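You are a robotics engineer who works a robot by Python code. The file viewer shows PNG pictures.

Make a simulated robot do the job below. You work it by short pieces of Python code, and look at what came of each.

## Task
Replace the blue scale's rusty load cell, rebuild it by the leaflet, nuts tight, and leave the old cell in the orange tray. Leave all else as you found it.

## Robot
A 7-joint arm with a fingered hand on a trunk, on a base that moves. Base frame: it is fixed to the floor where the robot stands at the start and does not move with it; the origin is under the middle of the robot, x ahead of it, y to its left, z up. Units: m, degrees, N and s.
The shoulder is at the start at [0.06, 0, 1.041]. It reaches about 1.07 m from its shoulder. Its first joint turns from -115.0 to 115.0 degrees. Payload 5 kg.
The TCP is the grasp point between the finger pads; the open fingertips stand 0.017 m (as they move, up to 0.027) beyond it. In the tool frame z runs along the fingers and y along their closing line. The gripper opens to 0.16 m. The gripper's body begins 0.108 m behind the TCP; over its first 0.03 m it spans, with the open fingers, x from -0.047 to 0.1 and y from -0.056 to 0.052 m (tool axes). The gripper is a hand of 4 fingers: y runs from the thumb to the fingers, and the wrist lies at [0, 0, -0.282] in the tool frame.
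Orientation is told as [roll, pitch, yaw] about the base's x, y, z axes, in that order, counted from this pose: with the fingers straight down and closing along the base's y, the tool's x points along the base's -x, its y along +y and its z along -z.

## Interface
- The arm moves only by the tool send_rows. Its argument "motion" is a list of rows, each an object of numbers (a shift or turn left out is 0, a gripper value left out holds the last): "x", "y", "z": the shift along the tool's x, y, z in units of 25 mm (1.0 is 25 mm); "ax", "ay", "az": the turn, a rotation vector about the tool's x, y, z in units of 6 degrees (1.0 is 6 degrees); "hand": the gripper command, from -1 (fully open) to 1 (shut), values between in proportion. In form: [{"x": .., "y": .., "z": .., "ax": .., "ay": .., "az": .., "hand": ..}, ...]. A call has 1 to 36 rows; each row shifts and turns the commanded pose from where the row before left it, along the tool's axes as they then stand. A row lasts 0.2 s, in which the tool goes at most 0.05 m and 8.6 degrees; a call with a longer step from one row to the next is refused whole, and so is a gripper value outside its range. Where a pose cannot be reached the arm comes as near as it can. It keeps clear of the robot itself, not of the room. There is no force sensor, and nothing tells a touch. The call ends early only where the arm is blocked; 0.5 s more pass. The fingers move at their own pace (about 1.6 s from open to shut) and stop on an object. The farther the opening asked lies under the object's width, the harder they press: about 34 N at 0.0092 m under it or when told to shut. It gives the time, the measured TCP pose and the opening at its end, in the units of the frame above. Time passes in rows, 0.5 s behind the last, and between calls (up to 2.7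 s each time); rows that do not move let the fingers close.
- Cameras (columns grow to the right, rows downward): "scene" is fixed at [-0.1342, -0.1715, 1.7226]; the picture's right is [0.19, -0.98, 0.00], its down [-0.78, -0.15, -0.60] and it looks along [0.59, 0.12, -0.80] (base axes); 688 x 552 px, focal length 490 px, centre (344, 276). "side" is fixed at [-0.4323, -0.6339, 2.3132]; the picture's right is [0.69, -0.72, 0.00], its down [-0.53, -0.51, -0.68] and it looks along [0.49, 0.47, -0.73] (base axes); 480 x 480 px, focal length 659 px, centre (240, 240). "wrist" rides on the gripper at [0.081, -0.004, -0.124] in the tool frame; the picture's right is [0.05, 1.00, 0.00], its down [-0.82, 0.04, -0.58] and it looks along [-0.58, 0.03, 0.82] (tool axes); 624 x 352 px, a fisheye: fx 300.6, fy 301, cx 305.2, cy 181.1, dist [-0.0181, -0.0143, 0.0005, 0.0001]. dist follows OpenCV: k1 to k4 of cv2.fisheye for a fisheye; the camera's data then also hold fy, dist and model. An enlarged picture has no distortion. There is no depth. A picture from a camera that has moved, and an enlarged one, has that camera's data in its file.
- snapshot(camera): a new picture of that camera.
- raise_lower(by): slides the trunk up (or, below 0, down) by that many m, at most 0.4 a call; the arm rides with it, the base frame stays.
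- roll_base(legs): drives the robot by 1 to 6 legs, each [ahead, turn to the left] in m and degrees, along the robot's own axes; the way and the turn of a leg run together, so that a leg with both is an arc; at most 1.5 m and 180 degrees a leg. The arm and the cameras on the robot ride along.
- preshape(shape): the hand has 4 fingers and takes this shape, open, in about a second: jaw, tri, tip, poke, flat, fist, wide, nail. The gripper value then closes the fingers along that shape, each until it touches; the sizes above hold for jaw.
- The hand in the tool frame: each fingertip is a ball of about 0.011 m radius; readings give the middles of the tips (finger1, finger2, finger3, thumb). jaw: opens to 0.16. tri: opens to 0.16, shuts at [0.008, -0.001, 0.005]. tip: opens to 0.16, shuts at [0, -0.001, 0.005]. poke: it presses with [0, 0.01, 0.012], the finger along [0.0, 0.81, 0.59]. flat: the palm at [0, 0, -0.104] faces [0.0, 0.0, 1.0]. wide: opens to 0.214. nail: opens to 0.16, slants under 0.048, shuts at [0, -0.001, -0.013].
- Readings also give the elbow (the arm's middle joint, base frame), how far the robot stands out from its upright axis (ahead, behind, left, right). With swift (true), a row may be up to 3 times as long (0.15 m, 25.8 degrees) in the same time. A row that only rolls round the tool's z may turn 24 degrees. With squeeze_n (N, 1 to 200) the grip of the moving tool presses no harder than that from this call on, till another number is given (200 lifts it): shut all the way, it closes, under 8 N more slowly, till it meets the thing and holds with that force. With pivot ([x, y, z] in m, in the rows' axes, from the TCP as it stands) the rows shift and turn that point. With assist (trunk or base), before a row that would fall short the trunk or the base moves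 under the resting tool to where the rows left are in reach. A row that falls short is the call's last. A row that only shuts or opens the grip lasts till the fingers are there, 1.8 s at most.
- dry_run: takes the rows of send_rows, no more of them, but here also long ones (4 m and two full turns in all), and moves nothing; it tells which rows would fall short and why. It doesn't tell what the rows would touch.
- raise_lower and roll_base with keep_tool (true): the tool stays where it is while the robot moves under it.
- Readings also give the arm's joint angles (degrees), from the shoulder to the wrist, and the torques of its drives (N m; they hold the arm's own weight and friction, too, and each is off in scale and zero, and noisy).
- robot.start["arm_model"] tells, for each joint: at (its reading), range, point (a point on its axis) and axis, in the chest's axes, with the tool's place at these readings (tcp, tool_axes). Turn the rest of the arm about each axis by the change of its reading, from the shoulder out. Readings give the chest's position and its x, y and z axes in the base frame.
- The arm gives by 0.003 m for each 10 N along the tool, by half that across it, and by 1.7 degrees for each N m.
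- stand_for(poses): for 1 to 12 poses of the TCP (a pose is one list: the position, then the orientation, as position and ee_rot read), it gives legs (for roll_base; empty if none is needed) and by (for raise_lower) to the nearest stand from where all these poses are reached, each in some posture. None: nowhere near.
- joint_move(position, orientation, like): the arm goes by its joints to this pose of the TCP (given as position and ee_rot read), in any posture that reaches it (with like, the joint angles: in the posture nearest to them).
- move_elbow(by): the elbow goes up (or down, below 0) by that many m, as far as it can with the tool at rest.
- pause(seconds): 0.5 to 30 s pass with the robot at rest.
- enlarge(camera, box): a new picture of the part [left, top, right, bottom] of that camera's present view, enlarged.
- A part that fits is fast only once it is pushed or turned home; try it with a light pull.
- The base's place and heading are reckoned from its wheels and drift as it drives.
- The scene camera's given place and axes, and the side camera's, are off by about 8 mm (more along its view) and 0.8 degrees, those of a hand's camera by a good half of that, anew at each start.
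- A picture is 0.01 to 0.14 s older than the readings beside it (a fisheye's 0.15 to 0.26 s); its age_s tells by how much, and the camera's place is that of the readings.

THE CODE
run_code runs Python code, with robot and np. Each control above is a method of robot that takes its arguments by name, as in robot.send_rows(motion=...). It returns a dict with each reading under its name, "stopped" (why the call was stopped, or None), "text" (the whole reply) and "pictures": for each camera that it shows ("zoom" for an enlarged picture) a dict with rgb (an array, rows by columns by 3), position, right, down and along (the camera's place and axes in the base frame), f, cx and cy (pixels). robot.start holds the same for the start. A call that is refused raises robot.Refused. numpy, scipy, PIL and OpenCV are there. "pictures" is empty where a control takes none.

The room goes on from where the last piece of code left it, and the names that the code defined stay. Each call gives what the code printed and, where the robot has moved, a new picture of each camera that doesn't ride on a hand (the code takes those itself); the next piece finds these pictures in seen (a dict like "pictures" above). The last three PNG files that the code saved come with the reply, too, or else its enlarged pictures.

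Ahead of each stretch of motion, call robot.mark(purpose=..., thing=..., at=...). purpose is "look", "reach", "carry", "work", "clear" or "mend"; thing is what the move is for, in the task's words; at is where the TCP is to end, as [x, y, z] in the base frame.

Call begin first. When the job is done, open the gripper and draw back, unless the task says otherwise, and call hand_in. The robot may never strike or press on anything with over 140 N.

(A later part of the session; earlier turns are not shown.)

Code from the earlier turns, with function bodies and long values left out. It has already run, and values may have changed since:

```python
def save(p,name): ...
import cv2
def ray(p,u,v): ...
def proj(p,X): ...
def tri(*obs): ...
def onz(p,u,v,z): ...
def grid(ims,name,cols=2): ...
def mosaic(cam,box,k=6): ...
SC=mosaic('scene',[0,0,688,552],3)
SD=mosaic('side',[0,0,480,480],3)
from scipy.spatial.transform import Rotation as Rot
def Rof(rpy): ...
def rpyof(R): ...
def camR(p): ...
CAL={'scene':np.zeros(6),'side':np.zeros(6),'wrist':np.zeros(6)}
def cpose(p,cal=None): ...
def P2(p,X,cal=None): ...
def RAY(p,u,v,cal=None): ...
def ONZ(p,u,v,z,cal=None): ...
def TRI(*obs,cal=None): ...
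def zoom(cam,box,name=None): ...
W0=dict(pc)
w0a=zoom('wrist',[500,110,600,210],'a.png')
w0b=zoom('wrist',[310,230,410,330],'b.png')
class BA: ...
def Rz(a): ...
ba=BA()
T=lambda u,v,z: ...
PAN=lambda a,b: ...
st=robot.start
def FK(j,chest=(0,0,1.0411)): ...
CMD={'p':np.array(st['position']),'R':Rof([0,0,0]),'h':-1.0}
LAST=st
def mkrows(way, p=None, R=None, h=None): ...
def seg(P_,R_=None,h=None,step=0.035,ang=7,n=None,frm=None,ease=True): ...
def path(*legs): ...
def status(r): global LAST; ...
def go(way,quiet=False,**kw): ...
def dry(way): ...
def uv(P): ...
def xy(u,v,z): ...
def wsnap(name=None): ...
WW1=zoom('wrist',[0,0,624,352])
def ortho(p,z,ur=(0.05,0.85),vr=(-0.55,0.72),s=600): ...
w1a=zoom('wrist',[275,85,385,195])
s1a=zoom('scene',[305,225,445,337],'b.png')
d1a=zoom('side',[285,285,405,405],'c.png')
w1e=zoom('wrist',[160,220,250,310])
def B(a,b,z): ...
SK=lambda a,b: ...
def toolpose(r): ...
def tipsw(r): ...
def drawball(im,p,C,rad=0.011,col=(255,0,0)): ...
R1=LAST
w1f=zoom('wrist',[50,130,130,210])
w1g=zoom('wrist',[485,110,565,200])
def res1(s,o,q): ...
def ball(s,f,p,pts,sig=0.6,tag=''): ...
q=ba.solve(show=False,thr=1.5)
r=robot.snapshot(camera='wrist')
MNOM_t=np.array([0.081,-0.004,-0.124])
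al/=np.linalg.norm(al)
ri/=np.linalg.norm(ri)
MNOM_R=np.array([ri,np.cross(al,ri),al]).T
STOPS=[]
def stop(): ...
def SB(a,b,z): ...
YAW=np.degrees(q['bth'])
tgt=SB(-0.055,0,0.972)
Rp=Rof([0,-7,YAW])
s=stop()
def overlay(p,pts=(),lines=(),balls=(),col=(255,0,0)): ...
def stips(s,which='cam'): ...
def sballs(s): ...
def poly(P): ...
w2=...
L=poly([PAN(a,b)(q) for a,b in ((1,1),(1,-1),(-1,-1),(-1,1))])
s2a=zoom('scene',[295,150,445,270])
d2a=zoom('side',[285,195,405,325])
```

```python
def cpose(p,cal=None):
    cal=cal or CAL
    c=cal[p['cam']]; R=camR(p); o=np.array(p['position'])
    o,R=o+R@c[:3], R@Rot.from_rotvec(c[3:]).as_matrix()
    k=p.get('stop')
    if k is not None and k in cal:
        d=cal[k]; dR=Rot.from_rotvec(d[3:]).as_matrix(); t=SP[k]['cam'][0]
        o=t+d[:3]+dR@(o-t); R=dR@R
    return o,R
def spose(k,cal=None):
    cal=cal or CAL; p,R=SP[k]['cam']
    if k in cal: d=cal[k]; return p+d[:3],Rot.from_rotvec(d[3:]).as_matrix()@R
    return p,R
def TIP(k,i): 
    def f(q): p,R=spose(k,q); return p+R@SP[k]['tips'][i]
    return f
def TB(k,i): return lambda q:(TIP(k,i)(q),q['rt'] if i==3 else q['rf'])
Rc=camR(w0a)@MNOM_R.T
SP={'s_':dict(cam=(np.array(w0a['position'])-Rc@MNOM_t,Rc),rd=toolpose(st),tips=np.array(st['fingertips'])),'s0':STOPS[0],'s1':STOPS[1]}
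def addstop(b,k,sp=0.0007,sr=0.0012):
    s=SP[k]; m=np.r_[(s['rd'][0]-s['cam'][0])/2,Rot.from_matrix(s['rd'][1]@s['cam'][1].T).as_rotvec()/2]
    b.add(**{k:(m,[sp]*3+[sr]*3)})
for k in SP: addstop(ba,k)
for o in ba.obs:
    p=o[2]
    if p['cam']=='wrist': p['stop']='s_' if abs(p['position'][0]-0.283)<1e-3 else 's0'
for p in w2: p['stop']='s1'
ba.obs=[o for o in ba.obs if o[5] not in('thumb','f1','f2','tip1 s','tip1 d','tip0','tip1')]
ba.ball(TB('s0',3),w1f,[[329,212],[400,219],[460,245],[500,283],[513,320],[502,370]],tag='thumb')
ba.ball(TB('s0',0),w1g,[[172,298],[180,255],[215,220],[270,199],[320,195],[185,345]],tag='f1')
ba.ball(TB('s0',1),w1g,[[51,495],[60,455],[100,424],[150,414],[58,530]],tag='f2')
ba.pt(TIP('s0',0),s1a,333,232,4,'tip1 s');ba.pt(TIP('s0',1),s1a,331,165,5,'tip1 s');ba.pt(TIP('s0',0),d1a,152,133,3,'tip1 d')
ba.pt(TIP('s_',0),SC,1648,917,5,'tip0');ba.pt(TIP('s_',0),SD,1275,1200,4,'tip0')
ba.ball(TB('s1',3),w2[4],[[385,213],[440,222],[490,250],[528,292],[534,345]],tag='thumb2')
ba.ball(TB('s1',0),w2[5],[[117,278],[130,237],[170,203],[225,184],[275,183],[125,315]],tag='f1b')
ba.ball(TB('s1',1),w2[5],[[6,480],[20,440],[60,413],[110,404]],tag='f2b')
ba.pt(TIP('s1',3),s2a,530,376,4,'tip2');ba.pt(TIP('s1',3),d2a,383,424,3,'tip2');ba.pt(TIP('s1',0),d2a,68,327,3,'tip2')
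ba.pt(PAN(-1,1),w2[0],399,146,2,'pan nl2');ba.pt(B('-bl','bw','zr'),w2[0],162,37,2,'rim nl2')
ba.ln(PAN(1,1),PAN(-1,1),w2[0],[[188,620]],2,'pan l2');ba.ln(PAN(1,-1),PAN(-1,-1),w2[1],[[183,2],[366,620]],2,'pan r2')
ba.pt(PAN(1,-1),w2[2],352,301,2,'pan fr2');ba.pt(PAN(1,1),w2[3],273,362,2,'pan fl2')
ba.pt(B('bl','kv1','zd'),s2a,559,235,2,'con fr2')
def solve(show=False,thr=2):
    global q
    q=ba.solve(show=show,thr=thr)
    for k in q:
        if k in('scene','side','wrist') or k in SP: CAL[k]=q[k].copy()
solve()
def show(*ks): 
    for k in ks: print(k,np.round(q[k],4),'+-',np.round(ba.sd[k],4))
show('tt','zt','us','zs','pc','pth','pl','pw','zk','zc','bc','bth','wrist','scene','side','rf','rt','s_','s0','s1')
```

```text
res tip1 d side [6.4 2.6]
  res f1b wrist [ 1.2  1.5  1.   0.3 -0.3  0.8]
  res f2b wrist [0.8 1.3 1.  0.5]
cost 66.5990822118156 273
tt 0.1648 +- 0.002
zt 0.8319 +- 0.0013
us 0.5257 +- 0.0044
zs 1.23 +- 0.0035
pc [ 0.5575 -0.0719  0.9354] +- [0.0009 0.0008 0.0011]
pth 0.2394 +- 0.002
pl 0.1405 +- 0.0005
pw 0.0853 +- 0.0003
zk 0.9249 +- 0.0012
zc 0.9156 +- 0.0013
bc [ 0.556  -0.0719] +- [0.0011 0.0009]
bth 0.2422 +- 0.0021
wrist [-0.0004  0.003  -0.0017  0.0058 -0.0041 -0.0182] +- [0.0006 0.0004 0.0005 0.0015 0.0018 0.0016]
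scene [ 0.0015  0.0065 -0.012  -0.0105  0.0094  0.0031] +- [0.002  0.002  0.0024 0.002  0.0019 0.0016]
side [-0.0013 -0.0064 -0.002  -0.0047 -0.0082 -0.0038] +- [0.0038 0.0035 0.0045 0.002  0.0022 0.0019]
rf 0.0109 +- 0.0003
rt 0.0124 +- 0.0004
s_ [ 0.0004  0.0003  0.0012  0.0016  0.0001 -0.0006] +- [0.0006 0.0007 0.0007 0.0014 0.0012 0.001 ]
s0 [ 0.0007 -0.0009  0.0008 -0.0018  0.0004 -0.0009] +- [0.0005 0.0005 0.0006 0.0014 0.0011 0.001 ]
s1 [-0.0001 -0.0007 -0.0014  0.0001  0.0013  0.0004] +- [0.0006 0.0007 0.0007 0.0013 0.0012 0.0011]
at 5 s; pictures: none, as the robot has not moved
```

```python
TT=q['tt']
def PB(a,b,z): return np.r_[q['pc'][:2],0]+Rz(q['pth'])@np.array([a,b,z])
Rp=Rof([0,-2,np.degrees(q['pth'])+0.1])
g=PB(-0.072,0,0.9375)+[0.0003,-0.0008,-0.0007]
print(g,uv(g),uv(g-Rp[:,2]*0.282))
robot.mark(purpose='reach',thing='pan of the blue scale',at=list(g))
go(path(dict(P_=g+[0.003,0,0.016],R_=Rof([0,-3,13.8]),h=-0.82,n=2),dict(P_=g,R_=Rp,h=-0.72,n=2)))
s=stop(); save(s['fish'],'a.png'); print(stips(s,'rd'))
```

```text
[ 0.48786782 -0.08974956  0.9368    ] [ 0.46652859 -0.16858547  0.9368    ] [ 0.45671561 -0.1693362   1.21862821]
t 6.2 pos [0.4879, -0.0898, 0.9375] rot [0.0, -2.2, 13.7] err mm [ 0.  -0.1  0.7] deg [ 0.  -0.2 -0.1] w 0.183 stopped None
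   j [55.7, 10.2, 46.8, 119.1, -24.8, 61.0, -124.6] tq [0.17, -9.91, 2.59, -10.27, 0.0, 0.1, -0.36] elbow [0.1378, -0.0612, 1.4196] chest 1.0407
stop 2 read-cmd [ 0.  -0.1  0.7] [ 0.05 -0.19 -0.12] cam-cmd [-0.6 -0.2 -0.4] [-0.   -0.13 -0.08] tips [[0.0298, 0.1016, -0.0006], [0.0001, 0.1019, -0.0008], [-0.0302, 0.1023, -0.0012], [0.0005, -0.1015, -0.0017]]
[[ 0.43488404  0.00185136  0.9369556 ]
 [ 0.46363927  0.00916992  0.93829557]
 [ 0.49294586  0.0167258   0.93985843]
 [ 0.51139025 -0.18854602  0.93917955]]
at 6 s; pictures: scene, side, a.png
```

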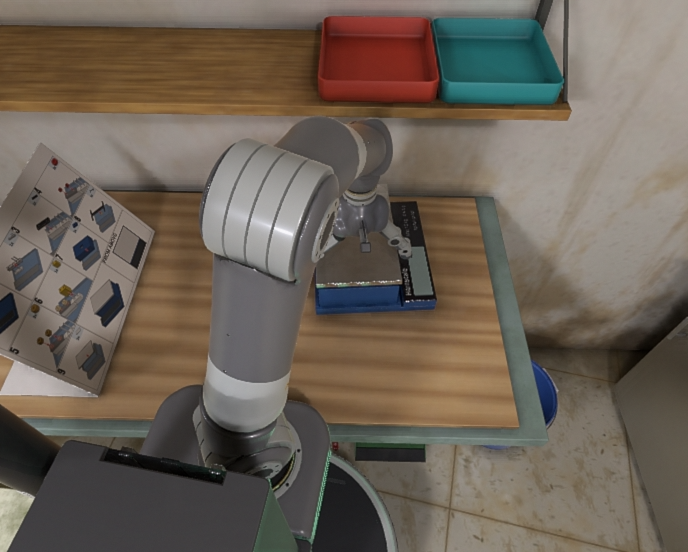

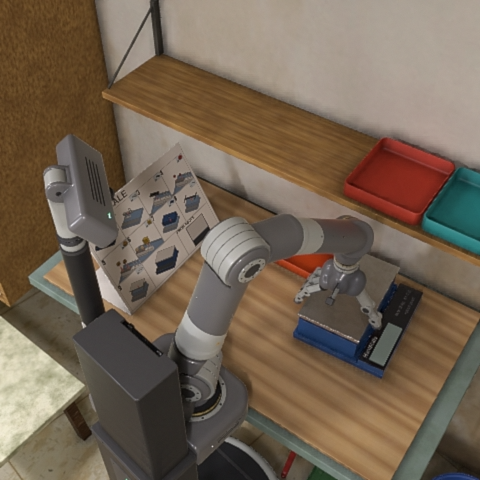

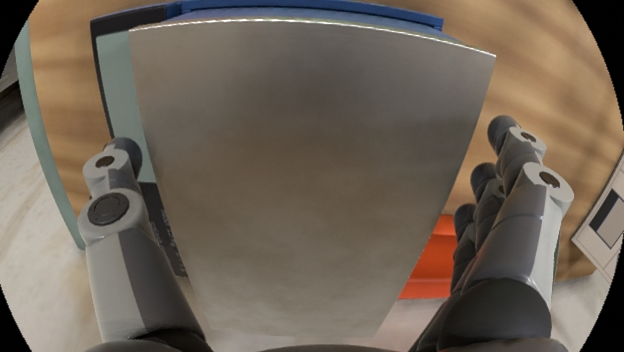

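```python
def reg(s):
    k='s%d'%(len(STOPS)-1); SP[k]=s; addstop(ba,k); CAL[k]=ba.par[k].copy(); s['key']=k; return k
def wz(*boxes):
    out=[]
    for b in boxes:
        p=zoom('wrist',b); p['stop']=STOPS[-1].get('key'); out.append(p)
    return out
def kballs(k): 
    p,R=spose(k); return list(zip(p+SP[k]['tips']@R.T,[0.011,0.011,0.011,0.0125]))
k=reg(s)
w3=wz([100,5,170,75],[440,15,520,95],[80,120,170,210],[450,105,540,200],[170,290,232,352],[345,290,407,352])
L=poly([PAN(a,b)(q) for a,b in ((1,1),(1,-1),(-1,-1),(-1,1))])
grid([overlay(p,lines=L,balls=kballs(k)) for p in w3],'a.png',3)
```

```text
at 6 s; pictures: a.png
```

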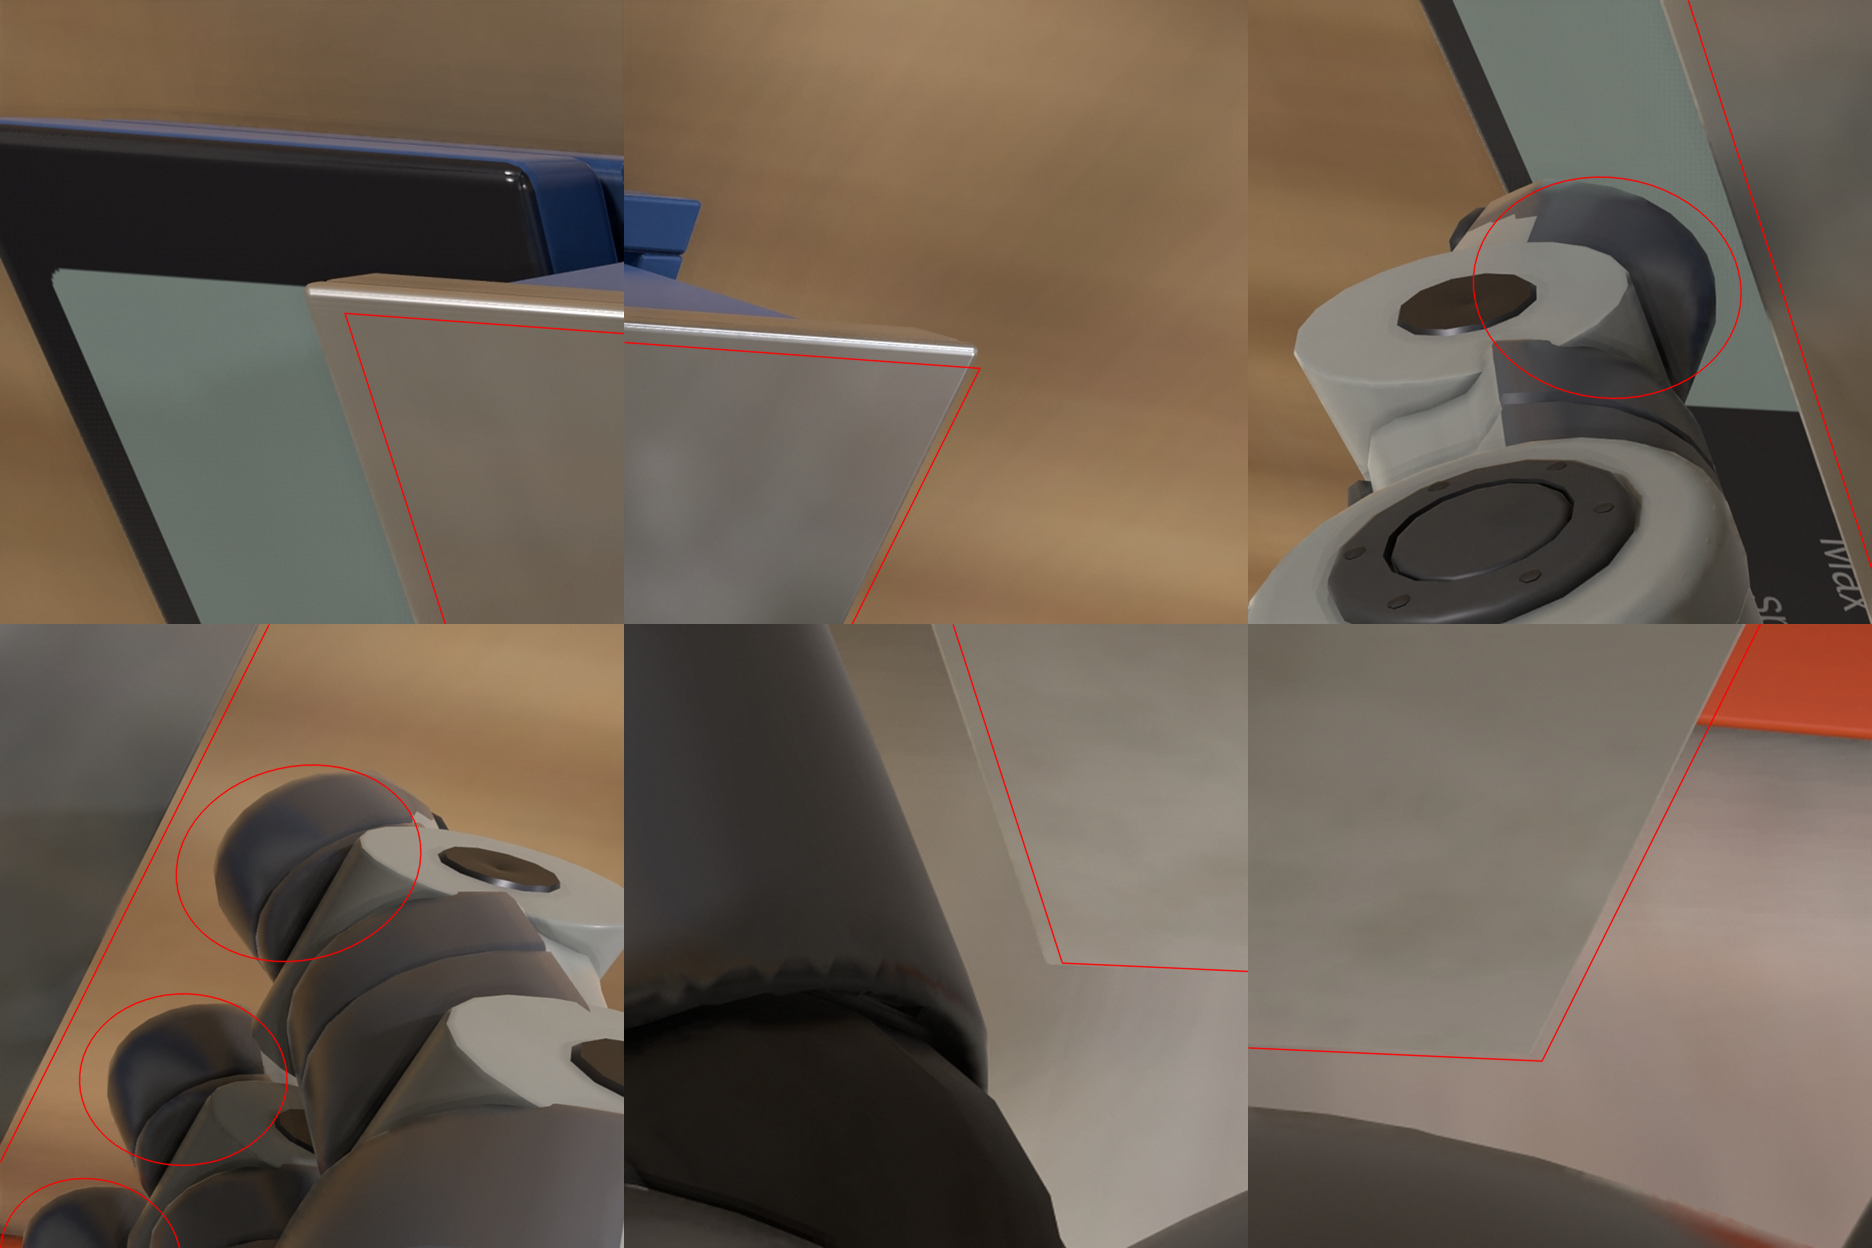

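```python
print(s['fish']['position'],s['fish']['age_s'],w3[0]['position'],w3[0]['age_s'])
status(robot.pause(seconds=0.5))
s=stop();k=reg(s)
w3b=wz([100,5,170,75],[440,15,520,95],[80,120,170,210],[450,105,540,200],[170,290,232,352],[345,290,407,352])
grid([overlay(p,lines=L,balls=kballs(k)) for p in w3b],'a.png',3)
```

```text
[ 0.4051 -0.1141  1.0573] 0.215 [ 0.4051 -0.1141  1.0573] 0.215
t 6.7 pos [0.4879, -0.0898, 0.9375] rot [0.0, -2.2, 13.6] err mm [ 0.  -0.1  0.7] deg [ 0.  -0.2 -0.2] w 0.186 stopped None
   j [55.8, 10.2, 46.8, 119.1, -24.7, 61.0, -124.6] tq [-0.64, -9.82, 2.6, -10.38, -0.07, 0.15, -0.34] elbow [0.1356, -0.0617, 1.4169] chest 1.0407
stop 3 read-cmd [ 0.  -0.1  0.7] [ 0.05 -0.19 -0.22] cam-cmd [-0.7 -0.3 -0.3] [-0.   -0.12 -0.11] tips [[0.0298, 0.1016, -0.0006], [0.0001, 0.1019, -0.0008], [-0.0302, 0.1023, -0.0012], [0.0003, -0.1047, -0.0021]]
at 7 s; pictures: scene, side, a.png
```

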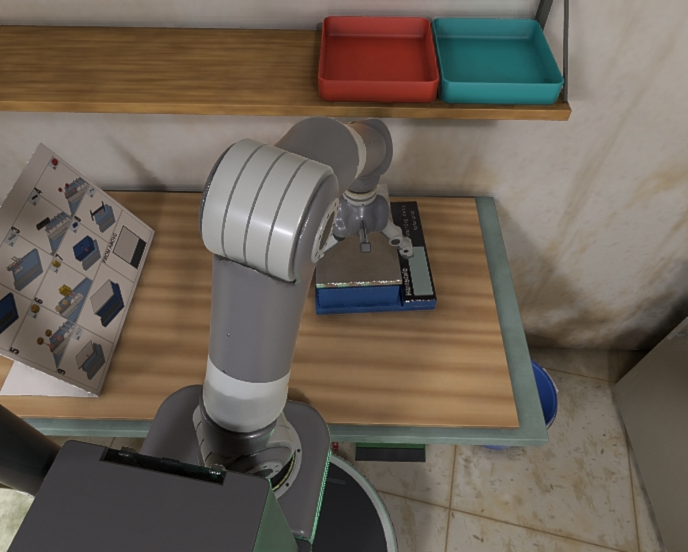

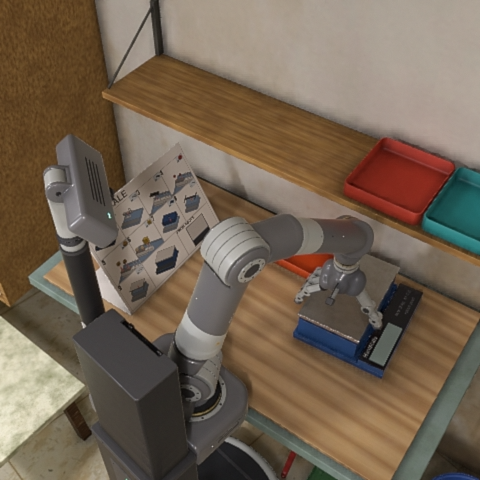

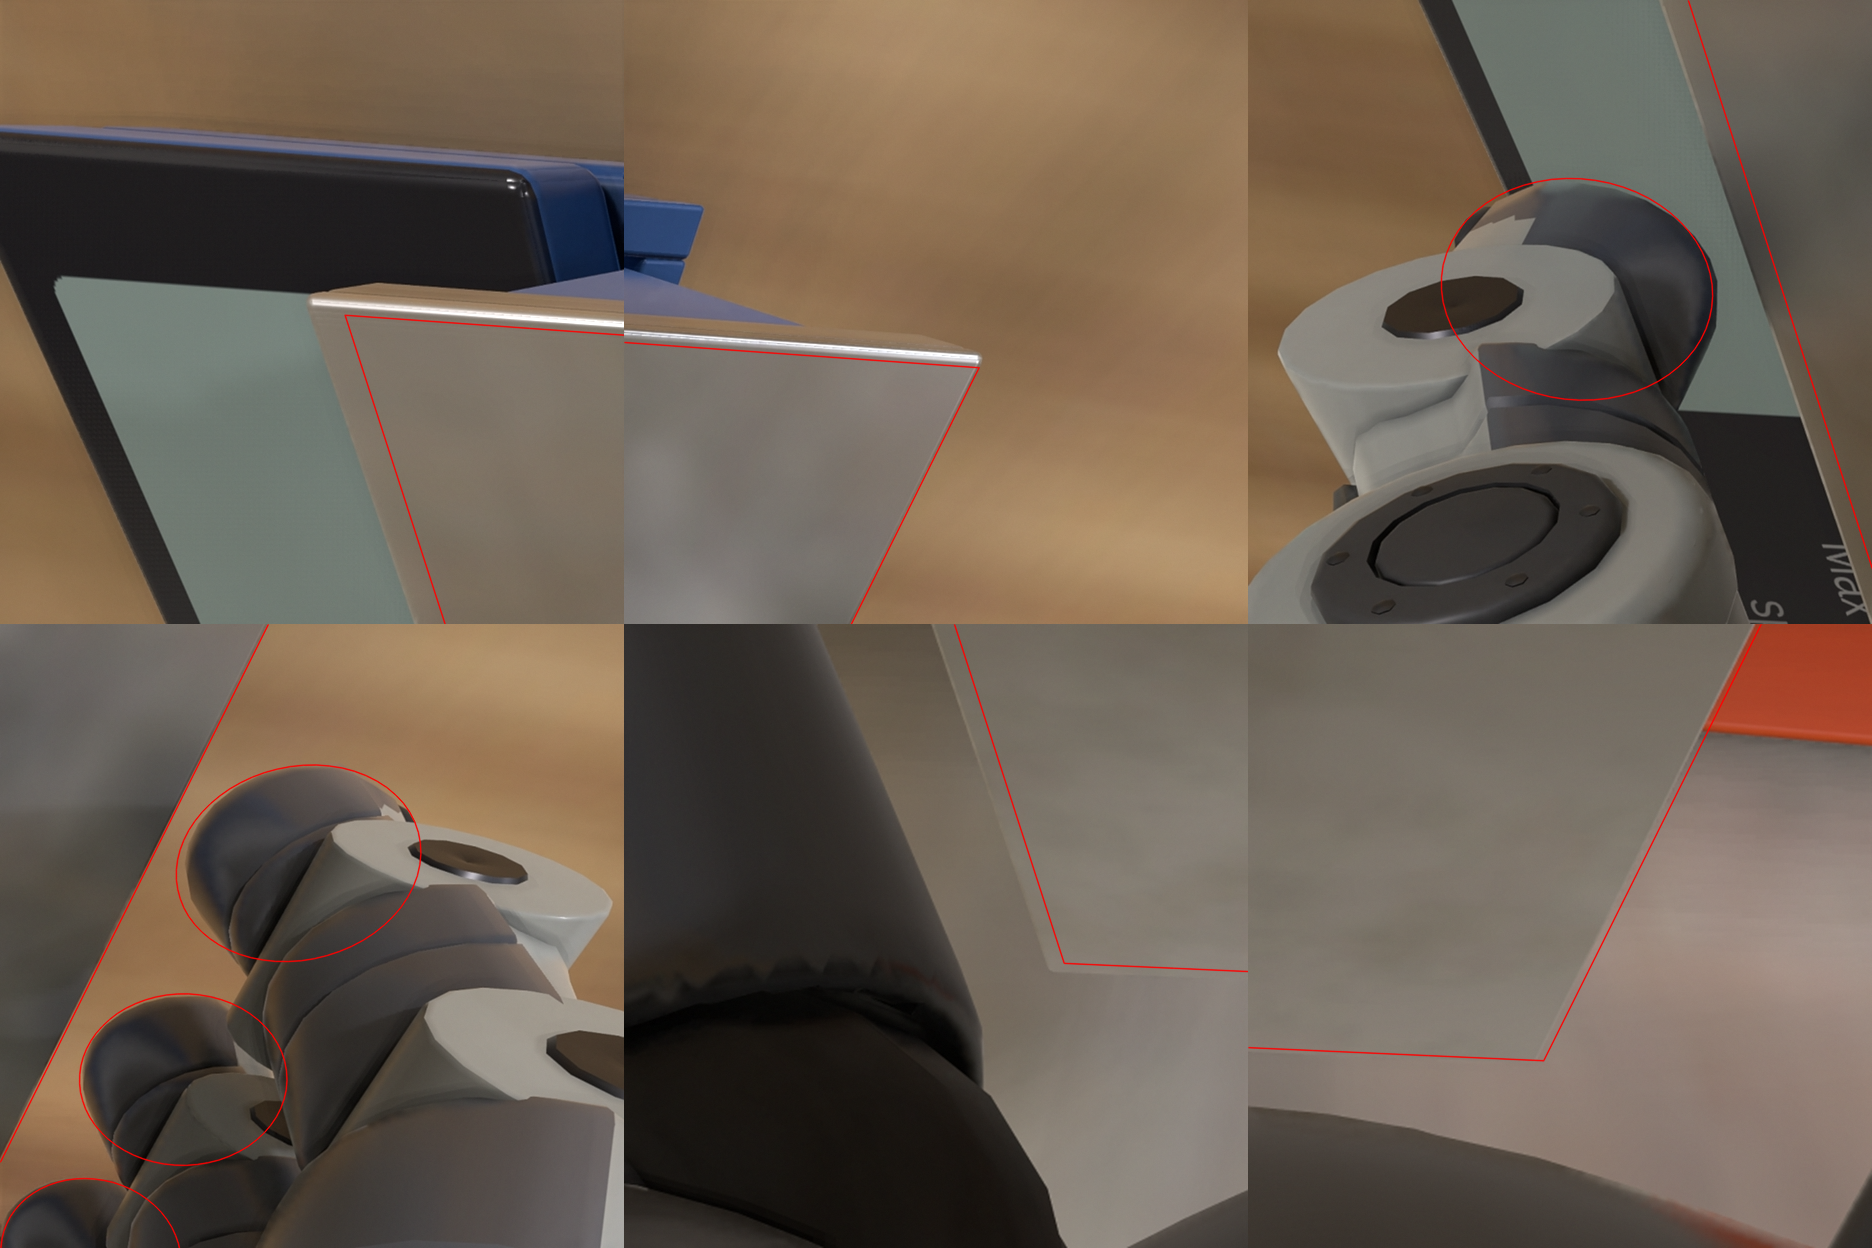

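```python
for kk in ('s0','s1'):
    m,_=ba.pri[kk]; ba.pri[kk]=(m,np.array([0.002]*3+[0.004]*3))
del ba.par['s2'],ba.pri['s2']
ba.obs=[o for o in ba.obs if o[5] not in('thumb2','f1b','f2b','tip2')]
ba.pt(PAN(-1,-1),w3b[0],309,300,3,'pan nr3');ba.pt(PAN(-1,1),w3b[1],358,357,2,'pan nl3')
ba.pt(SK(-1,-1),w3b[0],378,282,3,'sk nr3');ba.pt(SK(-1,1),w3b[1],296,334,3,'sk nl3')
ba.pt(B('-bl','bw','zr'),w3b[1],80,205,2,'rim nl3')
ba.pt(PAN(1,-1),w3b[4],426,347,3,'pan fr3');ba.pt(PAN(1,1),w3b[5],288,440,3,'pan fl3')
ba.ln(PAN(1,-1),PAN(-1,-1),w3b[2],[[413,2],[620,590]],2,'pan r3');ba.ln(PAN(1,1),PAN(-1,1),w3b[3],[[268,2],[2,530]],2,'pan l3')
ba.ball(TB('s3',3),w3b[2],[[320,181],[380,192],[430,222],[463,262],[469,310]],tag='thumb3')
ba.ball(TB('s3',0),w3b[3],[[185,240],[197,203],[235,168],[285,147],[335,145],[192,280]],tag='f13')
ba.ball(TB('s3',1),w3b[3],[[83,452],[97,412],[135,383],[190,372]],tag='f23')
solve()
show('zt','us','zs','pc','pth','pl','pw','zk','zc','bc','bth','wrist','s0','s1','s3')
print(spose('s3')[0]-CMD['p'])
```

```text
res con nr wrist [-4.1  0.2]
  res pan r3 wrist [-1.7  6.2]
cost 49.7875025221508 291
zt 0.8334 +- 0.0013
us 0.5247 +- 0.0044
zs 1.229 +- 0.0035
pc [ 0.5562 -0.074   0.9362] +- [0.0009 0.0008 0.001 ]
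pth 0.2395 +- 0.002
pl 0.1398 +- 0.0005
pw 0.0848 +- 0.0003
zk 0.9259 +- 0.001
zc 0.9166 +- 0.0013
bc [ 0.5548 -0.0741] +- [0.001  0.0009]
bth 0.2421 +- 0.0023
wrist [-0.0011  0.0023 -0.0009  0.0033 -0.0019 -0.0167] +- [0.0005 0.0004 0.0005 0.0014 0.0018 0.0017]
s0 [ 0.0001 -0.0013  0.0015 -0.0074  0.0014 -0.0017] +- [0.0006 0.0007 0.0008 0.0024 0.0017 0.0015]
s1 [-0.0009 -0.0024 -0.0005 -0.0037  0.0039  0.0003] +- [0.0006 0.0007 0.0007 0.0028 0.0018 0.0016]
s3 [ 0.0006 -0.     -0.0001  0.0005 -0.0008 -0.001 ] +- [0.0006 0.0006 0.0006 0.0011 0.0011 0.0011]
[-0.0001273  -0.00025628 -0.00043817]
at 7 s; pictures: none, as the robot has not moved
```

```python
def hold(n=2,h=None): return [(CMD['p'].copy(),CMD['R'].copy(),CMD['h'] if h is None else h)]*n
def settle(way,n=2): return way+[way[-1]]*n
g=CMD['p']+np.array([0,-0.0005,0.0032])
way=path(dict(P_=g,n=1),dict(P_=g,h=1,n=1))
go(settle(way,1)); print(LAST['fingertips'])
robot.mark(purpose='carry',thing='pan of the blue scale',at=list(g+[0,0,0.006]))
go(settle(path(dict(P_=g+[0,0,0.006],n=2))))
s=stop();k=reg(s)
w4=wz([100,5,170,75],[440,15,520,95],[80,120,170,210],[450,105,540,200],[170,290,232,352],[345,290,407,352])
L=poly([PAN(a,b)(q)+[0,0,0.006] for a,b in ((1,1),(1,-1),(-1,-1),(-1,1))])
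grid([overlay(p,lines=L,balls=kballs(k)) for p in w4],'a.png',3)
```

```text
t 8.2 pos [0.4868, -0.0908, 0.9407] rot [-0.1, -2.2, 13.6] err mm [-1.1 -0.6  0.7] deg [-0.  -0.2 -0.2] w 0.1671 stopped None
   j [56.0, 9.6, 46.9, 119.0, -24.4, 61.5, -125.2] tq [-0.94, -8.9, 2.7, -9.3, 0.03, 0.11, -0.3] elbow [0.1357, -0.0577, 1.4162] chest 1.0408
[[0.0301, 0.0931, 0.0038], [-0.0004, 0.0925, 0.0046], [-0.0298, 0.093, 0.0056], [0.0001, -0.095, 0.0035]]
t 9.1 pos [0.4867, -0.0893, 0.9501] rot [-1.1, -2.2, 13.9] err mm [-1.2  0.9  4.1] deg [-1.  -0.5  0. ] w 0.1542 stopped None
   j [55.6, 8.5, 47.1, 118.5, -25.0, 62.8, -125.2] tq [2.49, -5.14, -0.23, -7.98, -0.87, -0.33, -0.32] elbow [0.1314, -0.0526, 1.4181] chest 1.0415
stop 4 read-cmd [-1.2  0.9  4.1] [-1.02 -0.46  0.04] cam-cmd [0.2 1.4 4.4] [-1.05 -0.42  0.22] tips [[0.0303, 0.0871, 0.007], [-0.0005, 0.087, 0.0066], [-0.0304, 0.087, 0.0069], [-0.0003, -0.0813, 0.008]]
at 9 s; pictures: scene, side, a.png
```

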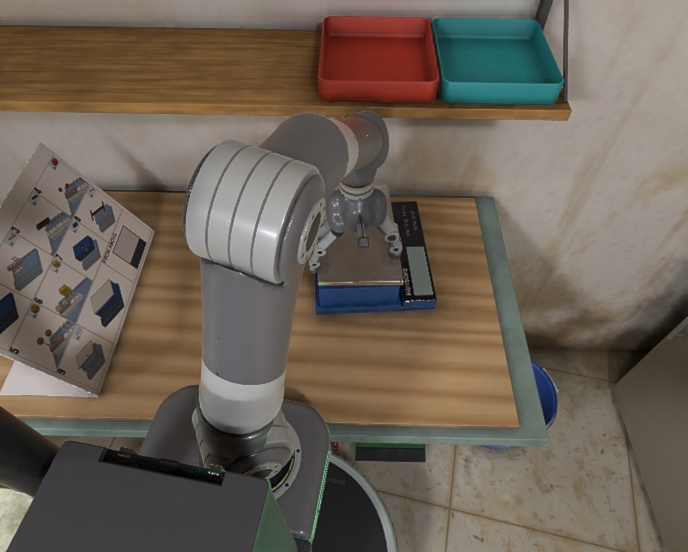

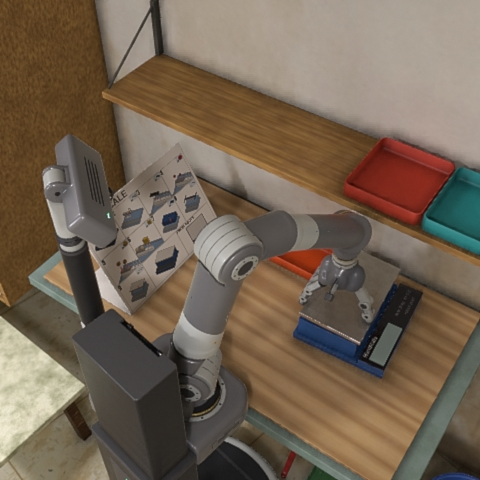

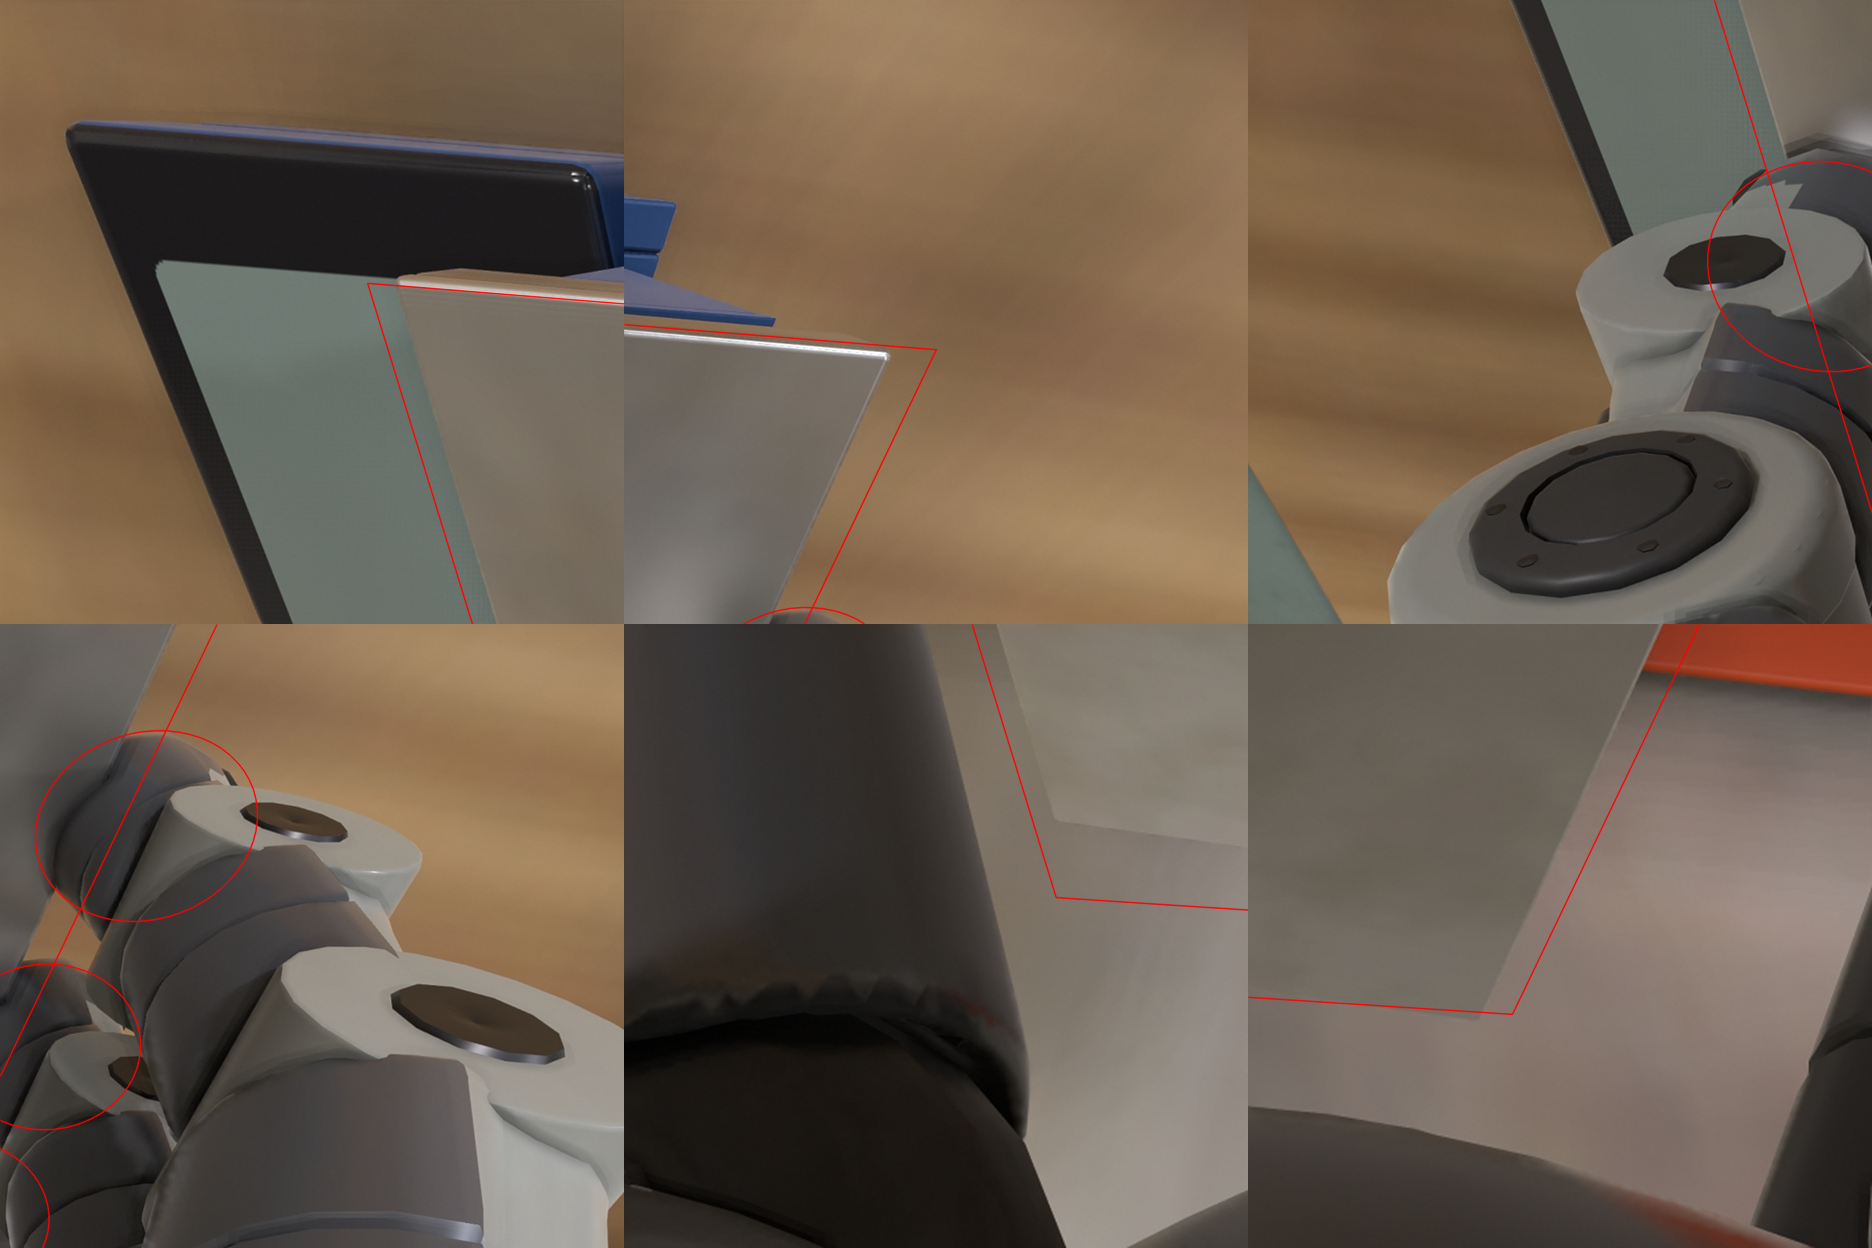

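```python
robot.mark(purpose='mend',thing='pan of the blue scale',at=list(CMD['p']))
go(settle(path(dict(P_=CMD['p'],h=-0.8,n=1)),2))
s=stop();k=reg(s)
w5=wz([100,5,170,75],[440,15,520,95],[80,120,170,210],[450,105,540,200],[170,290,232,352],[345,290,407,352])
L=poly([PAN(a,b)(q) for a,b in ((1,1),(1,-1),(-1,-1),(-1,1))])
grid([overlay(p,lines=L,balls=kballs(k)) for p in w5],'a.png',3)
zoom('scene',[305,225,445,337],'b.png')
```

```text
t 10.9 pos [0.4869, -0.0909, 0.9454] rot [0.0, -2.0, 13.8] err mm [-1.  -0.7 -0.6] deg [-0.  0. -0.] w 0.1941 stopped None
   j [56.0, 9.4, 46.9, 118.3, -24.6, 62.8, -125.9] tq [-0.25, -9.28, 2.53, -10.49, -0.07, 0.14, -0.34] elbow [0.1321, -0.0589, 1.4157] chest 1.0398
stop 5 read-cmd [-1.  -0.7 -0.6] [-0.    0.   -0.02] cam-cmd [ 0.   0.7 -0.3] [-0.    0.04 -0.02] tips [[0.0301, 0.1072, -0.004], [0.0, 0.1064, -0.0038], [-0.0302, 0.1072, -0.0036], [0.0001, -0.1081, -0.0073]]
at 11 s; pictures: scene, side, a.png, b.png
```

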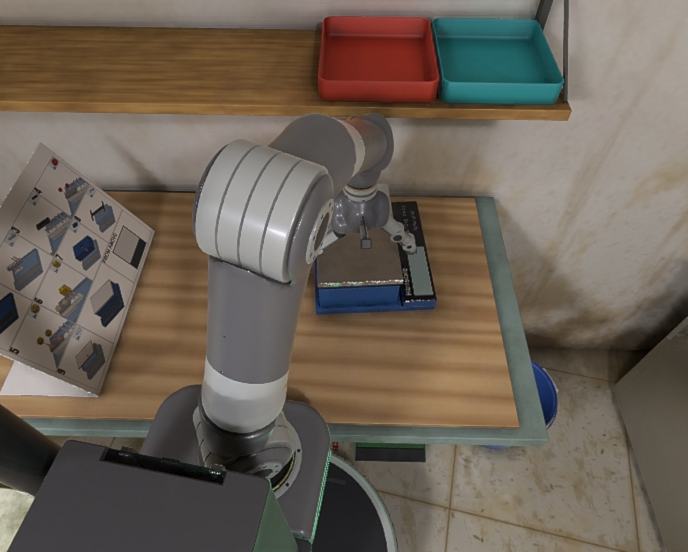

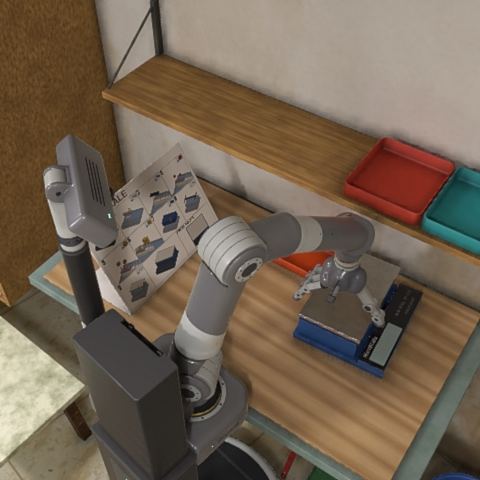

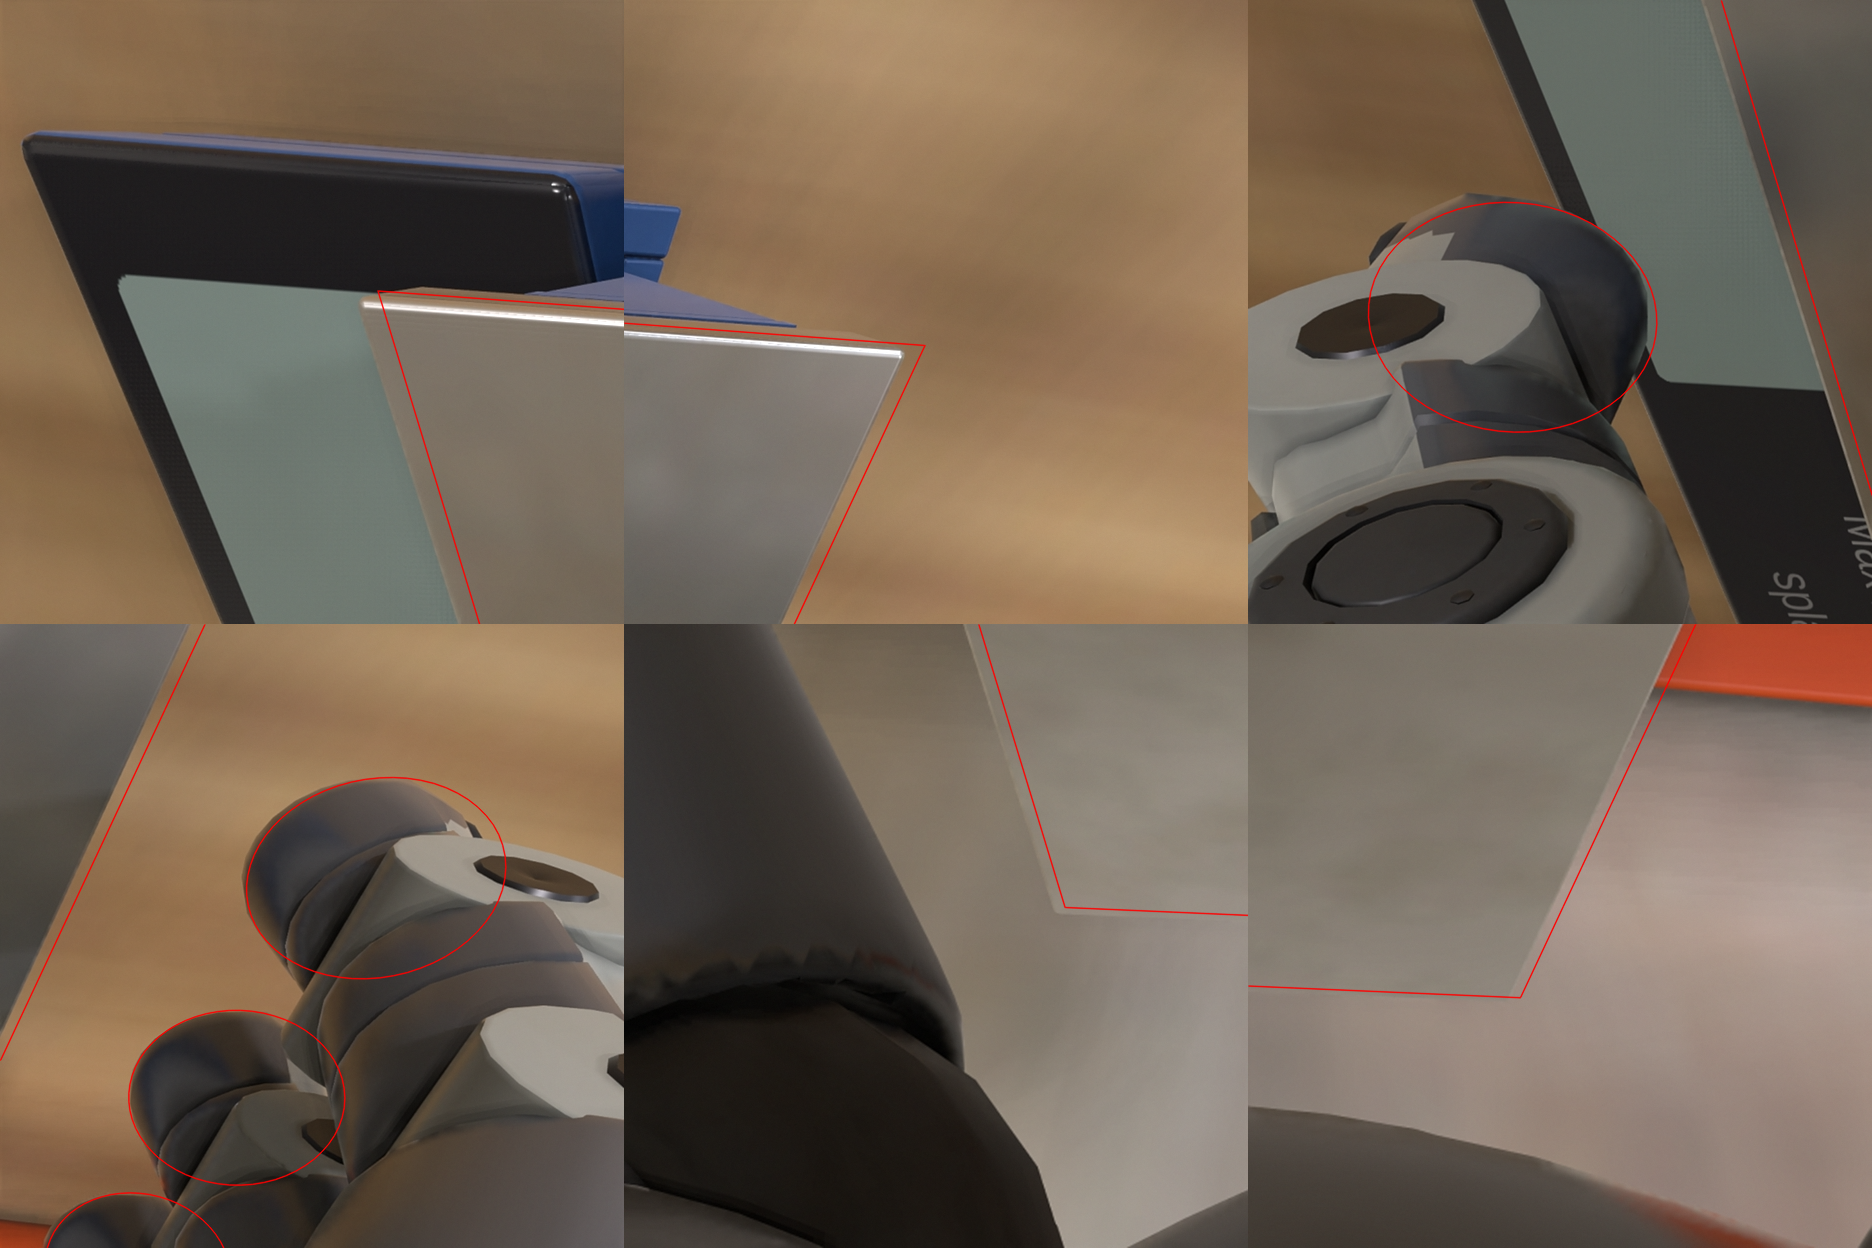

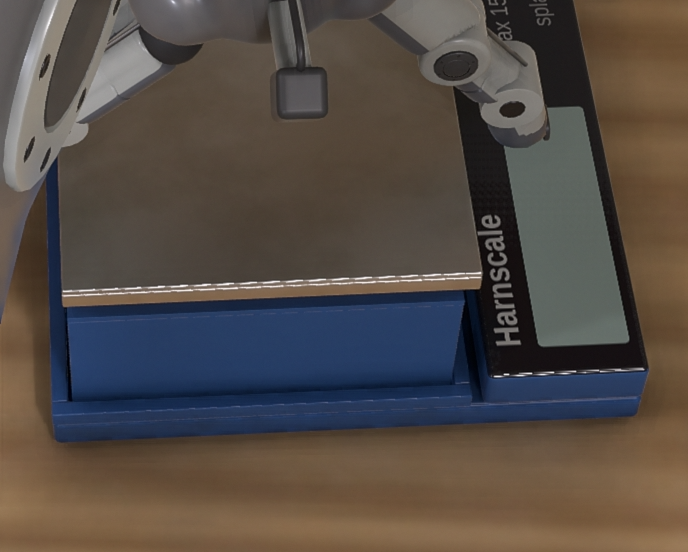

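```python
c1=zoom('scene',[470,385,565,461],'a.png'); c2=zoom('side',[20,245,100,325],'b.png'); c3=zoom('scene',[440,180,535,256],'c.png')
print(TRI((w1e,280,306),(w0b,203,320)), TRI((w1e,412,307),(w0b,342,312)))
print(TRI((WW1,180,88),(W0,325,168),(SC,1645,1320)), TRI((WW1,215,108),(W0,355,176),(SC,1557,1279)))
```

```text
(array([ 0.84704287, -0.39653178,  0.81649149]), [array([ 0.7, -2.5]), array([-0. ,  2.2])]) (array([ 0.81535002, -0.34622076,  0.83157724]), [array([ 0.6, -2.3]), array([0., 2.])])
(array([ 0.21639792, -0.49969974,  0.81766808]), [array([0.1, 1.6]), array([ 0.4, -0.8]), array([0.7, 0.8])]) (array([ 0.22724699, -0.44282247,  0.83174788]), [array([0.3, 0.2]), array([ 0.1, -0.1]), array([ 0.8, -0.1])])
at 11 s; pictures: a.png, b.png, c.png
```

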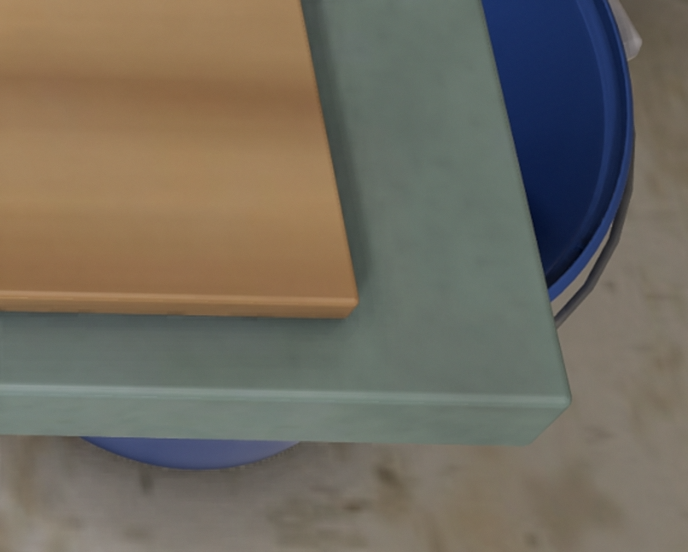

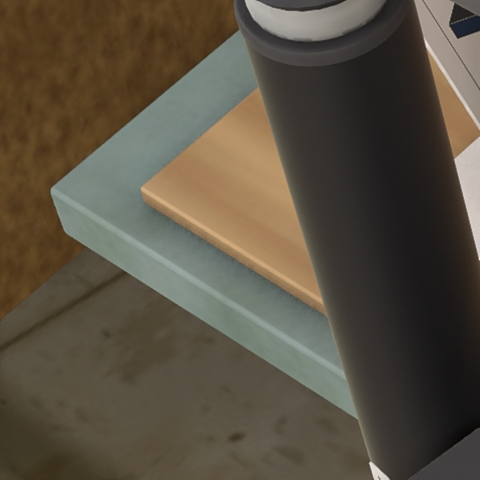

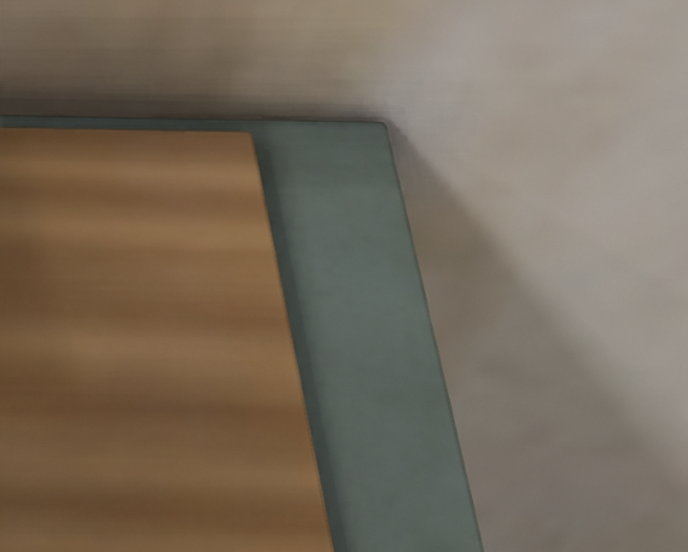

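```python
TT=q['tt']; corner=uv([0.2272,-0.4428,0.833]); print(corner,np.degrees(TT))
def parkpose(phi,cu,cv,d=0.058,tilt=4.5):
    e=np.array([np.cos(np.radians(phi)),np.sin(np.radians(phi))])
    c=corner[:2]+[cu,cv]; t=c-d*e
    return xy(t[0],t[1],0.8425),Rof([0,-tilt,np.degrees(TT)+phi])
for phi in (10,20,30,40):
    f=np.radians(phi); cu=0.028*np.cos(f)+0.096*np.sin(f)-0.013; cv=0.058*np.sin(f)+0.098*np.cos(f)-0.02
    P_,R_=parkpose(phi,cu,cv); print(phi,cu,cv,P_)
    dry(path(dict(P_=CMD['p']+[-0.03,0,0.04]),dict(P_=P_+[0,0,0.1],R_=R_),dict(P_=P_)))
```

```text
[ 0.15152785 -0.474058    0.833     ] 9.43633573304063
10 0.031244842140367143 0.08658275409987835 [ 0.18913198 -0.37156624  0.8425    ]
would fall short: row 12, 13, 14 (row 12: the arm would meet the robot's body; short by 0.016 m and 0.0 degrees; another posture of the arm reaches the last pose; with assist the robot looks for a place from which the rows are in reach)
fingertips at the last pose, as now bent (base frame): [[0.125, -0.28, 0.844], [0.153, -0.27, 0.846], [0.182, -0.26, 0.849], [0.225, -0.474, 0.849]]
20 0.046145327141269635 0.09192704514990781 [ 0.20713699 -0.37305573  0.8425    ]
would fall short: row 11, 12, 13 (row 11: the arm would meet the robot's body; short by 0.035 m and 1.0 degrees; another posture of the arm reaches the last pose; with assist the robot looks for a place from which the rows are in reach)
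fingertips at the last pose, as now bent (base frame): [[0.129, -0.294, 0.844], [0.155, -0.28, 0.846], [0.181, -0.265, 0.849], [0.26, -0.468, 0.849]]
30 0.05924871130596428 0.09387048957087499 [ 0.22546157 -0.37732859  0.8425    ]
would fall short: row 11, 12, 13, 14, 15, 16 (row 11: joint 1, 7 at its end (1 is at the shoulder); short by 0.036 m and 2.0 degrees; another posture of the arm reaches the last pose; with assist the robot looks for a place from which the rows are in reach)
fingertips at the last pose, as now bent (base frame): [[0.134, -0.314, 0.844], [0.157, -0.295, 0.847], [0.18, -0.276, 0.849], [0.294, -0.462, 0.85]]
40 0.07015685493723915 0.09235403678747912 [ 0.24354896 -0.384255    0.8425    ]
would fall short: row 10, 11, 12, 13, 15, 16 (row 10: joint 1, 7 at its end (1 is at the shoulder); short by 0.004 m and 0.0 degrees; another posture of the arm reaches the last pose; with assist the robot looks for a place from which the rows are in reach)
fingertips at the last pose, as now bent (base frame): [[0.143, -0.337, 0.844], [0.162, -0.314, 0.847], [0.182, -0.292, 0.849], [0.326, -0.455, 0.85]]
at 11 s; pictures: scene, side
```

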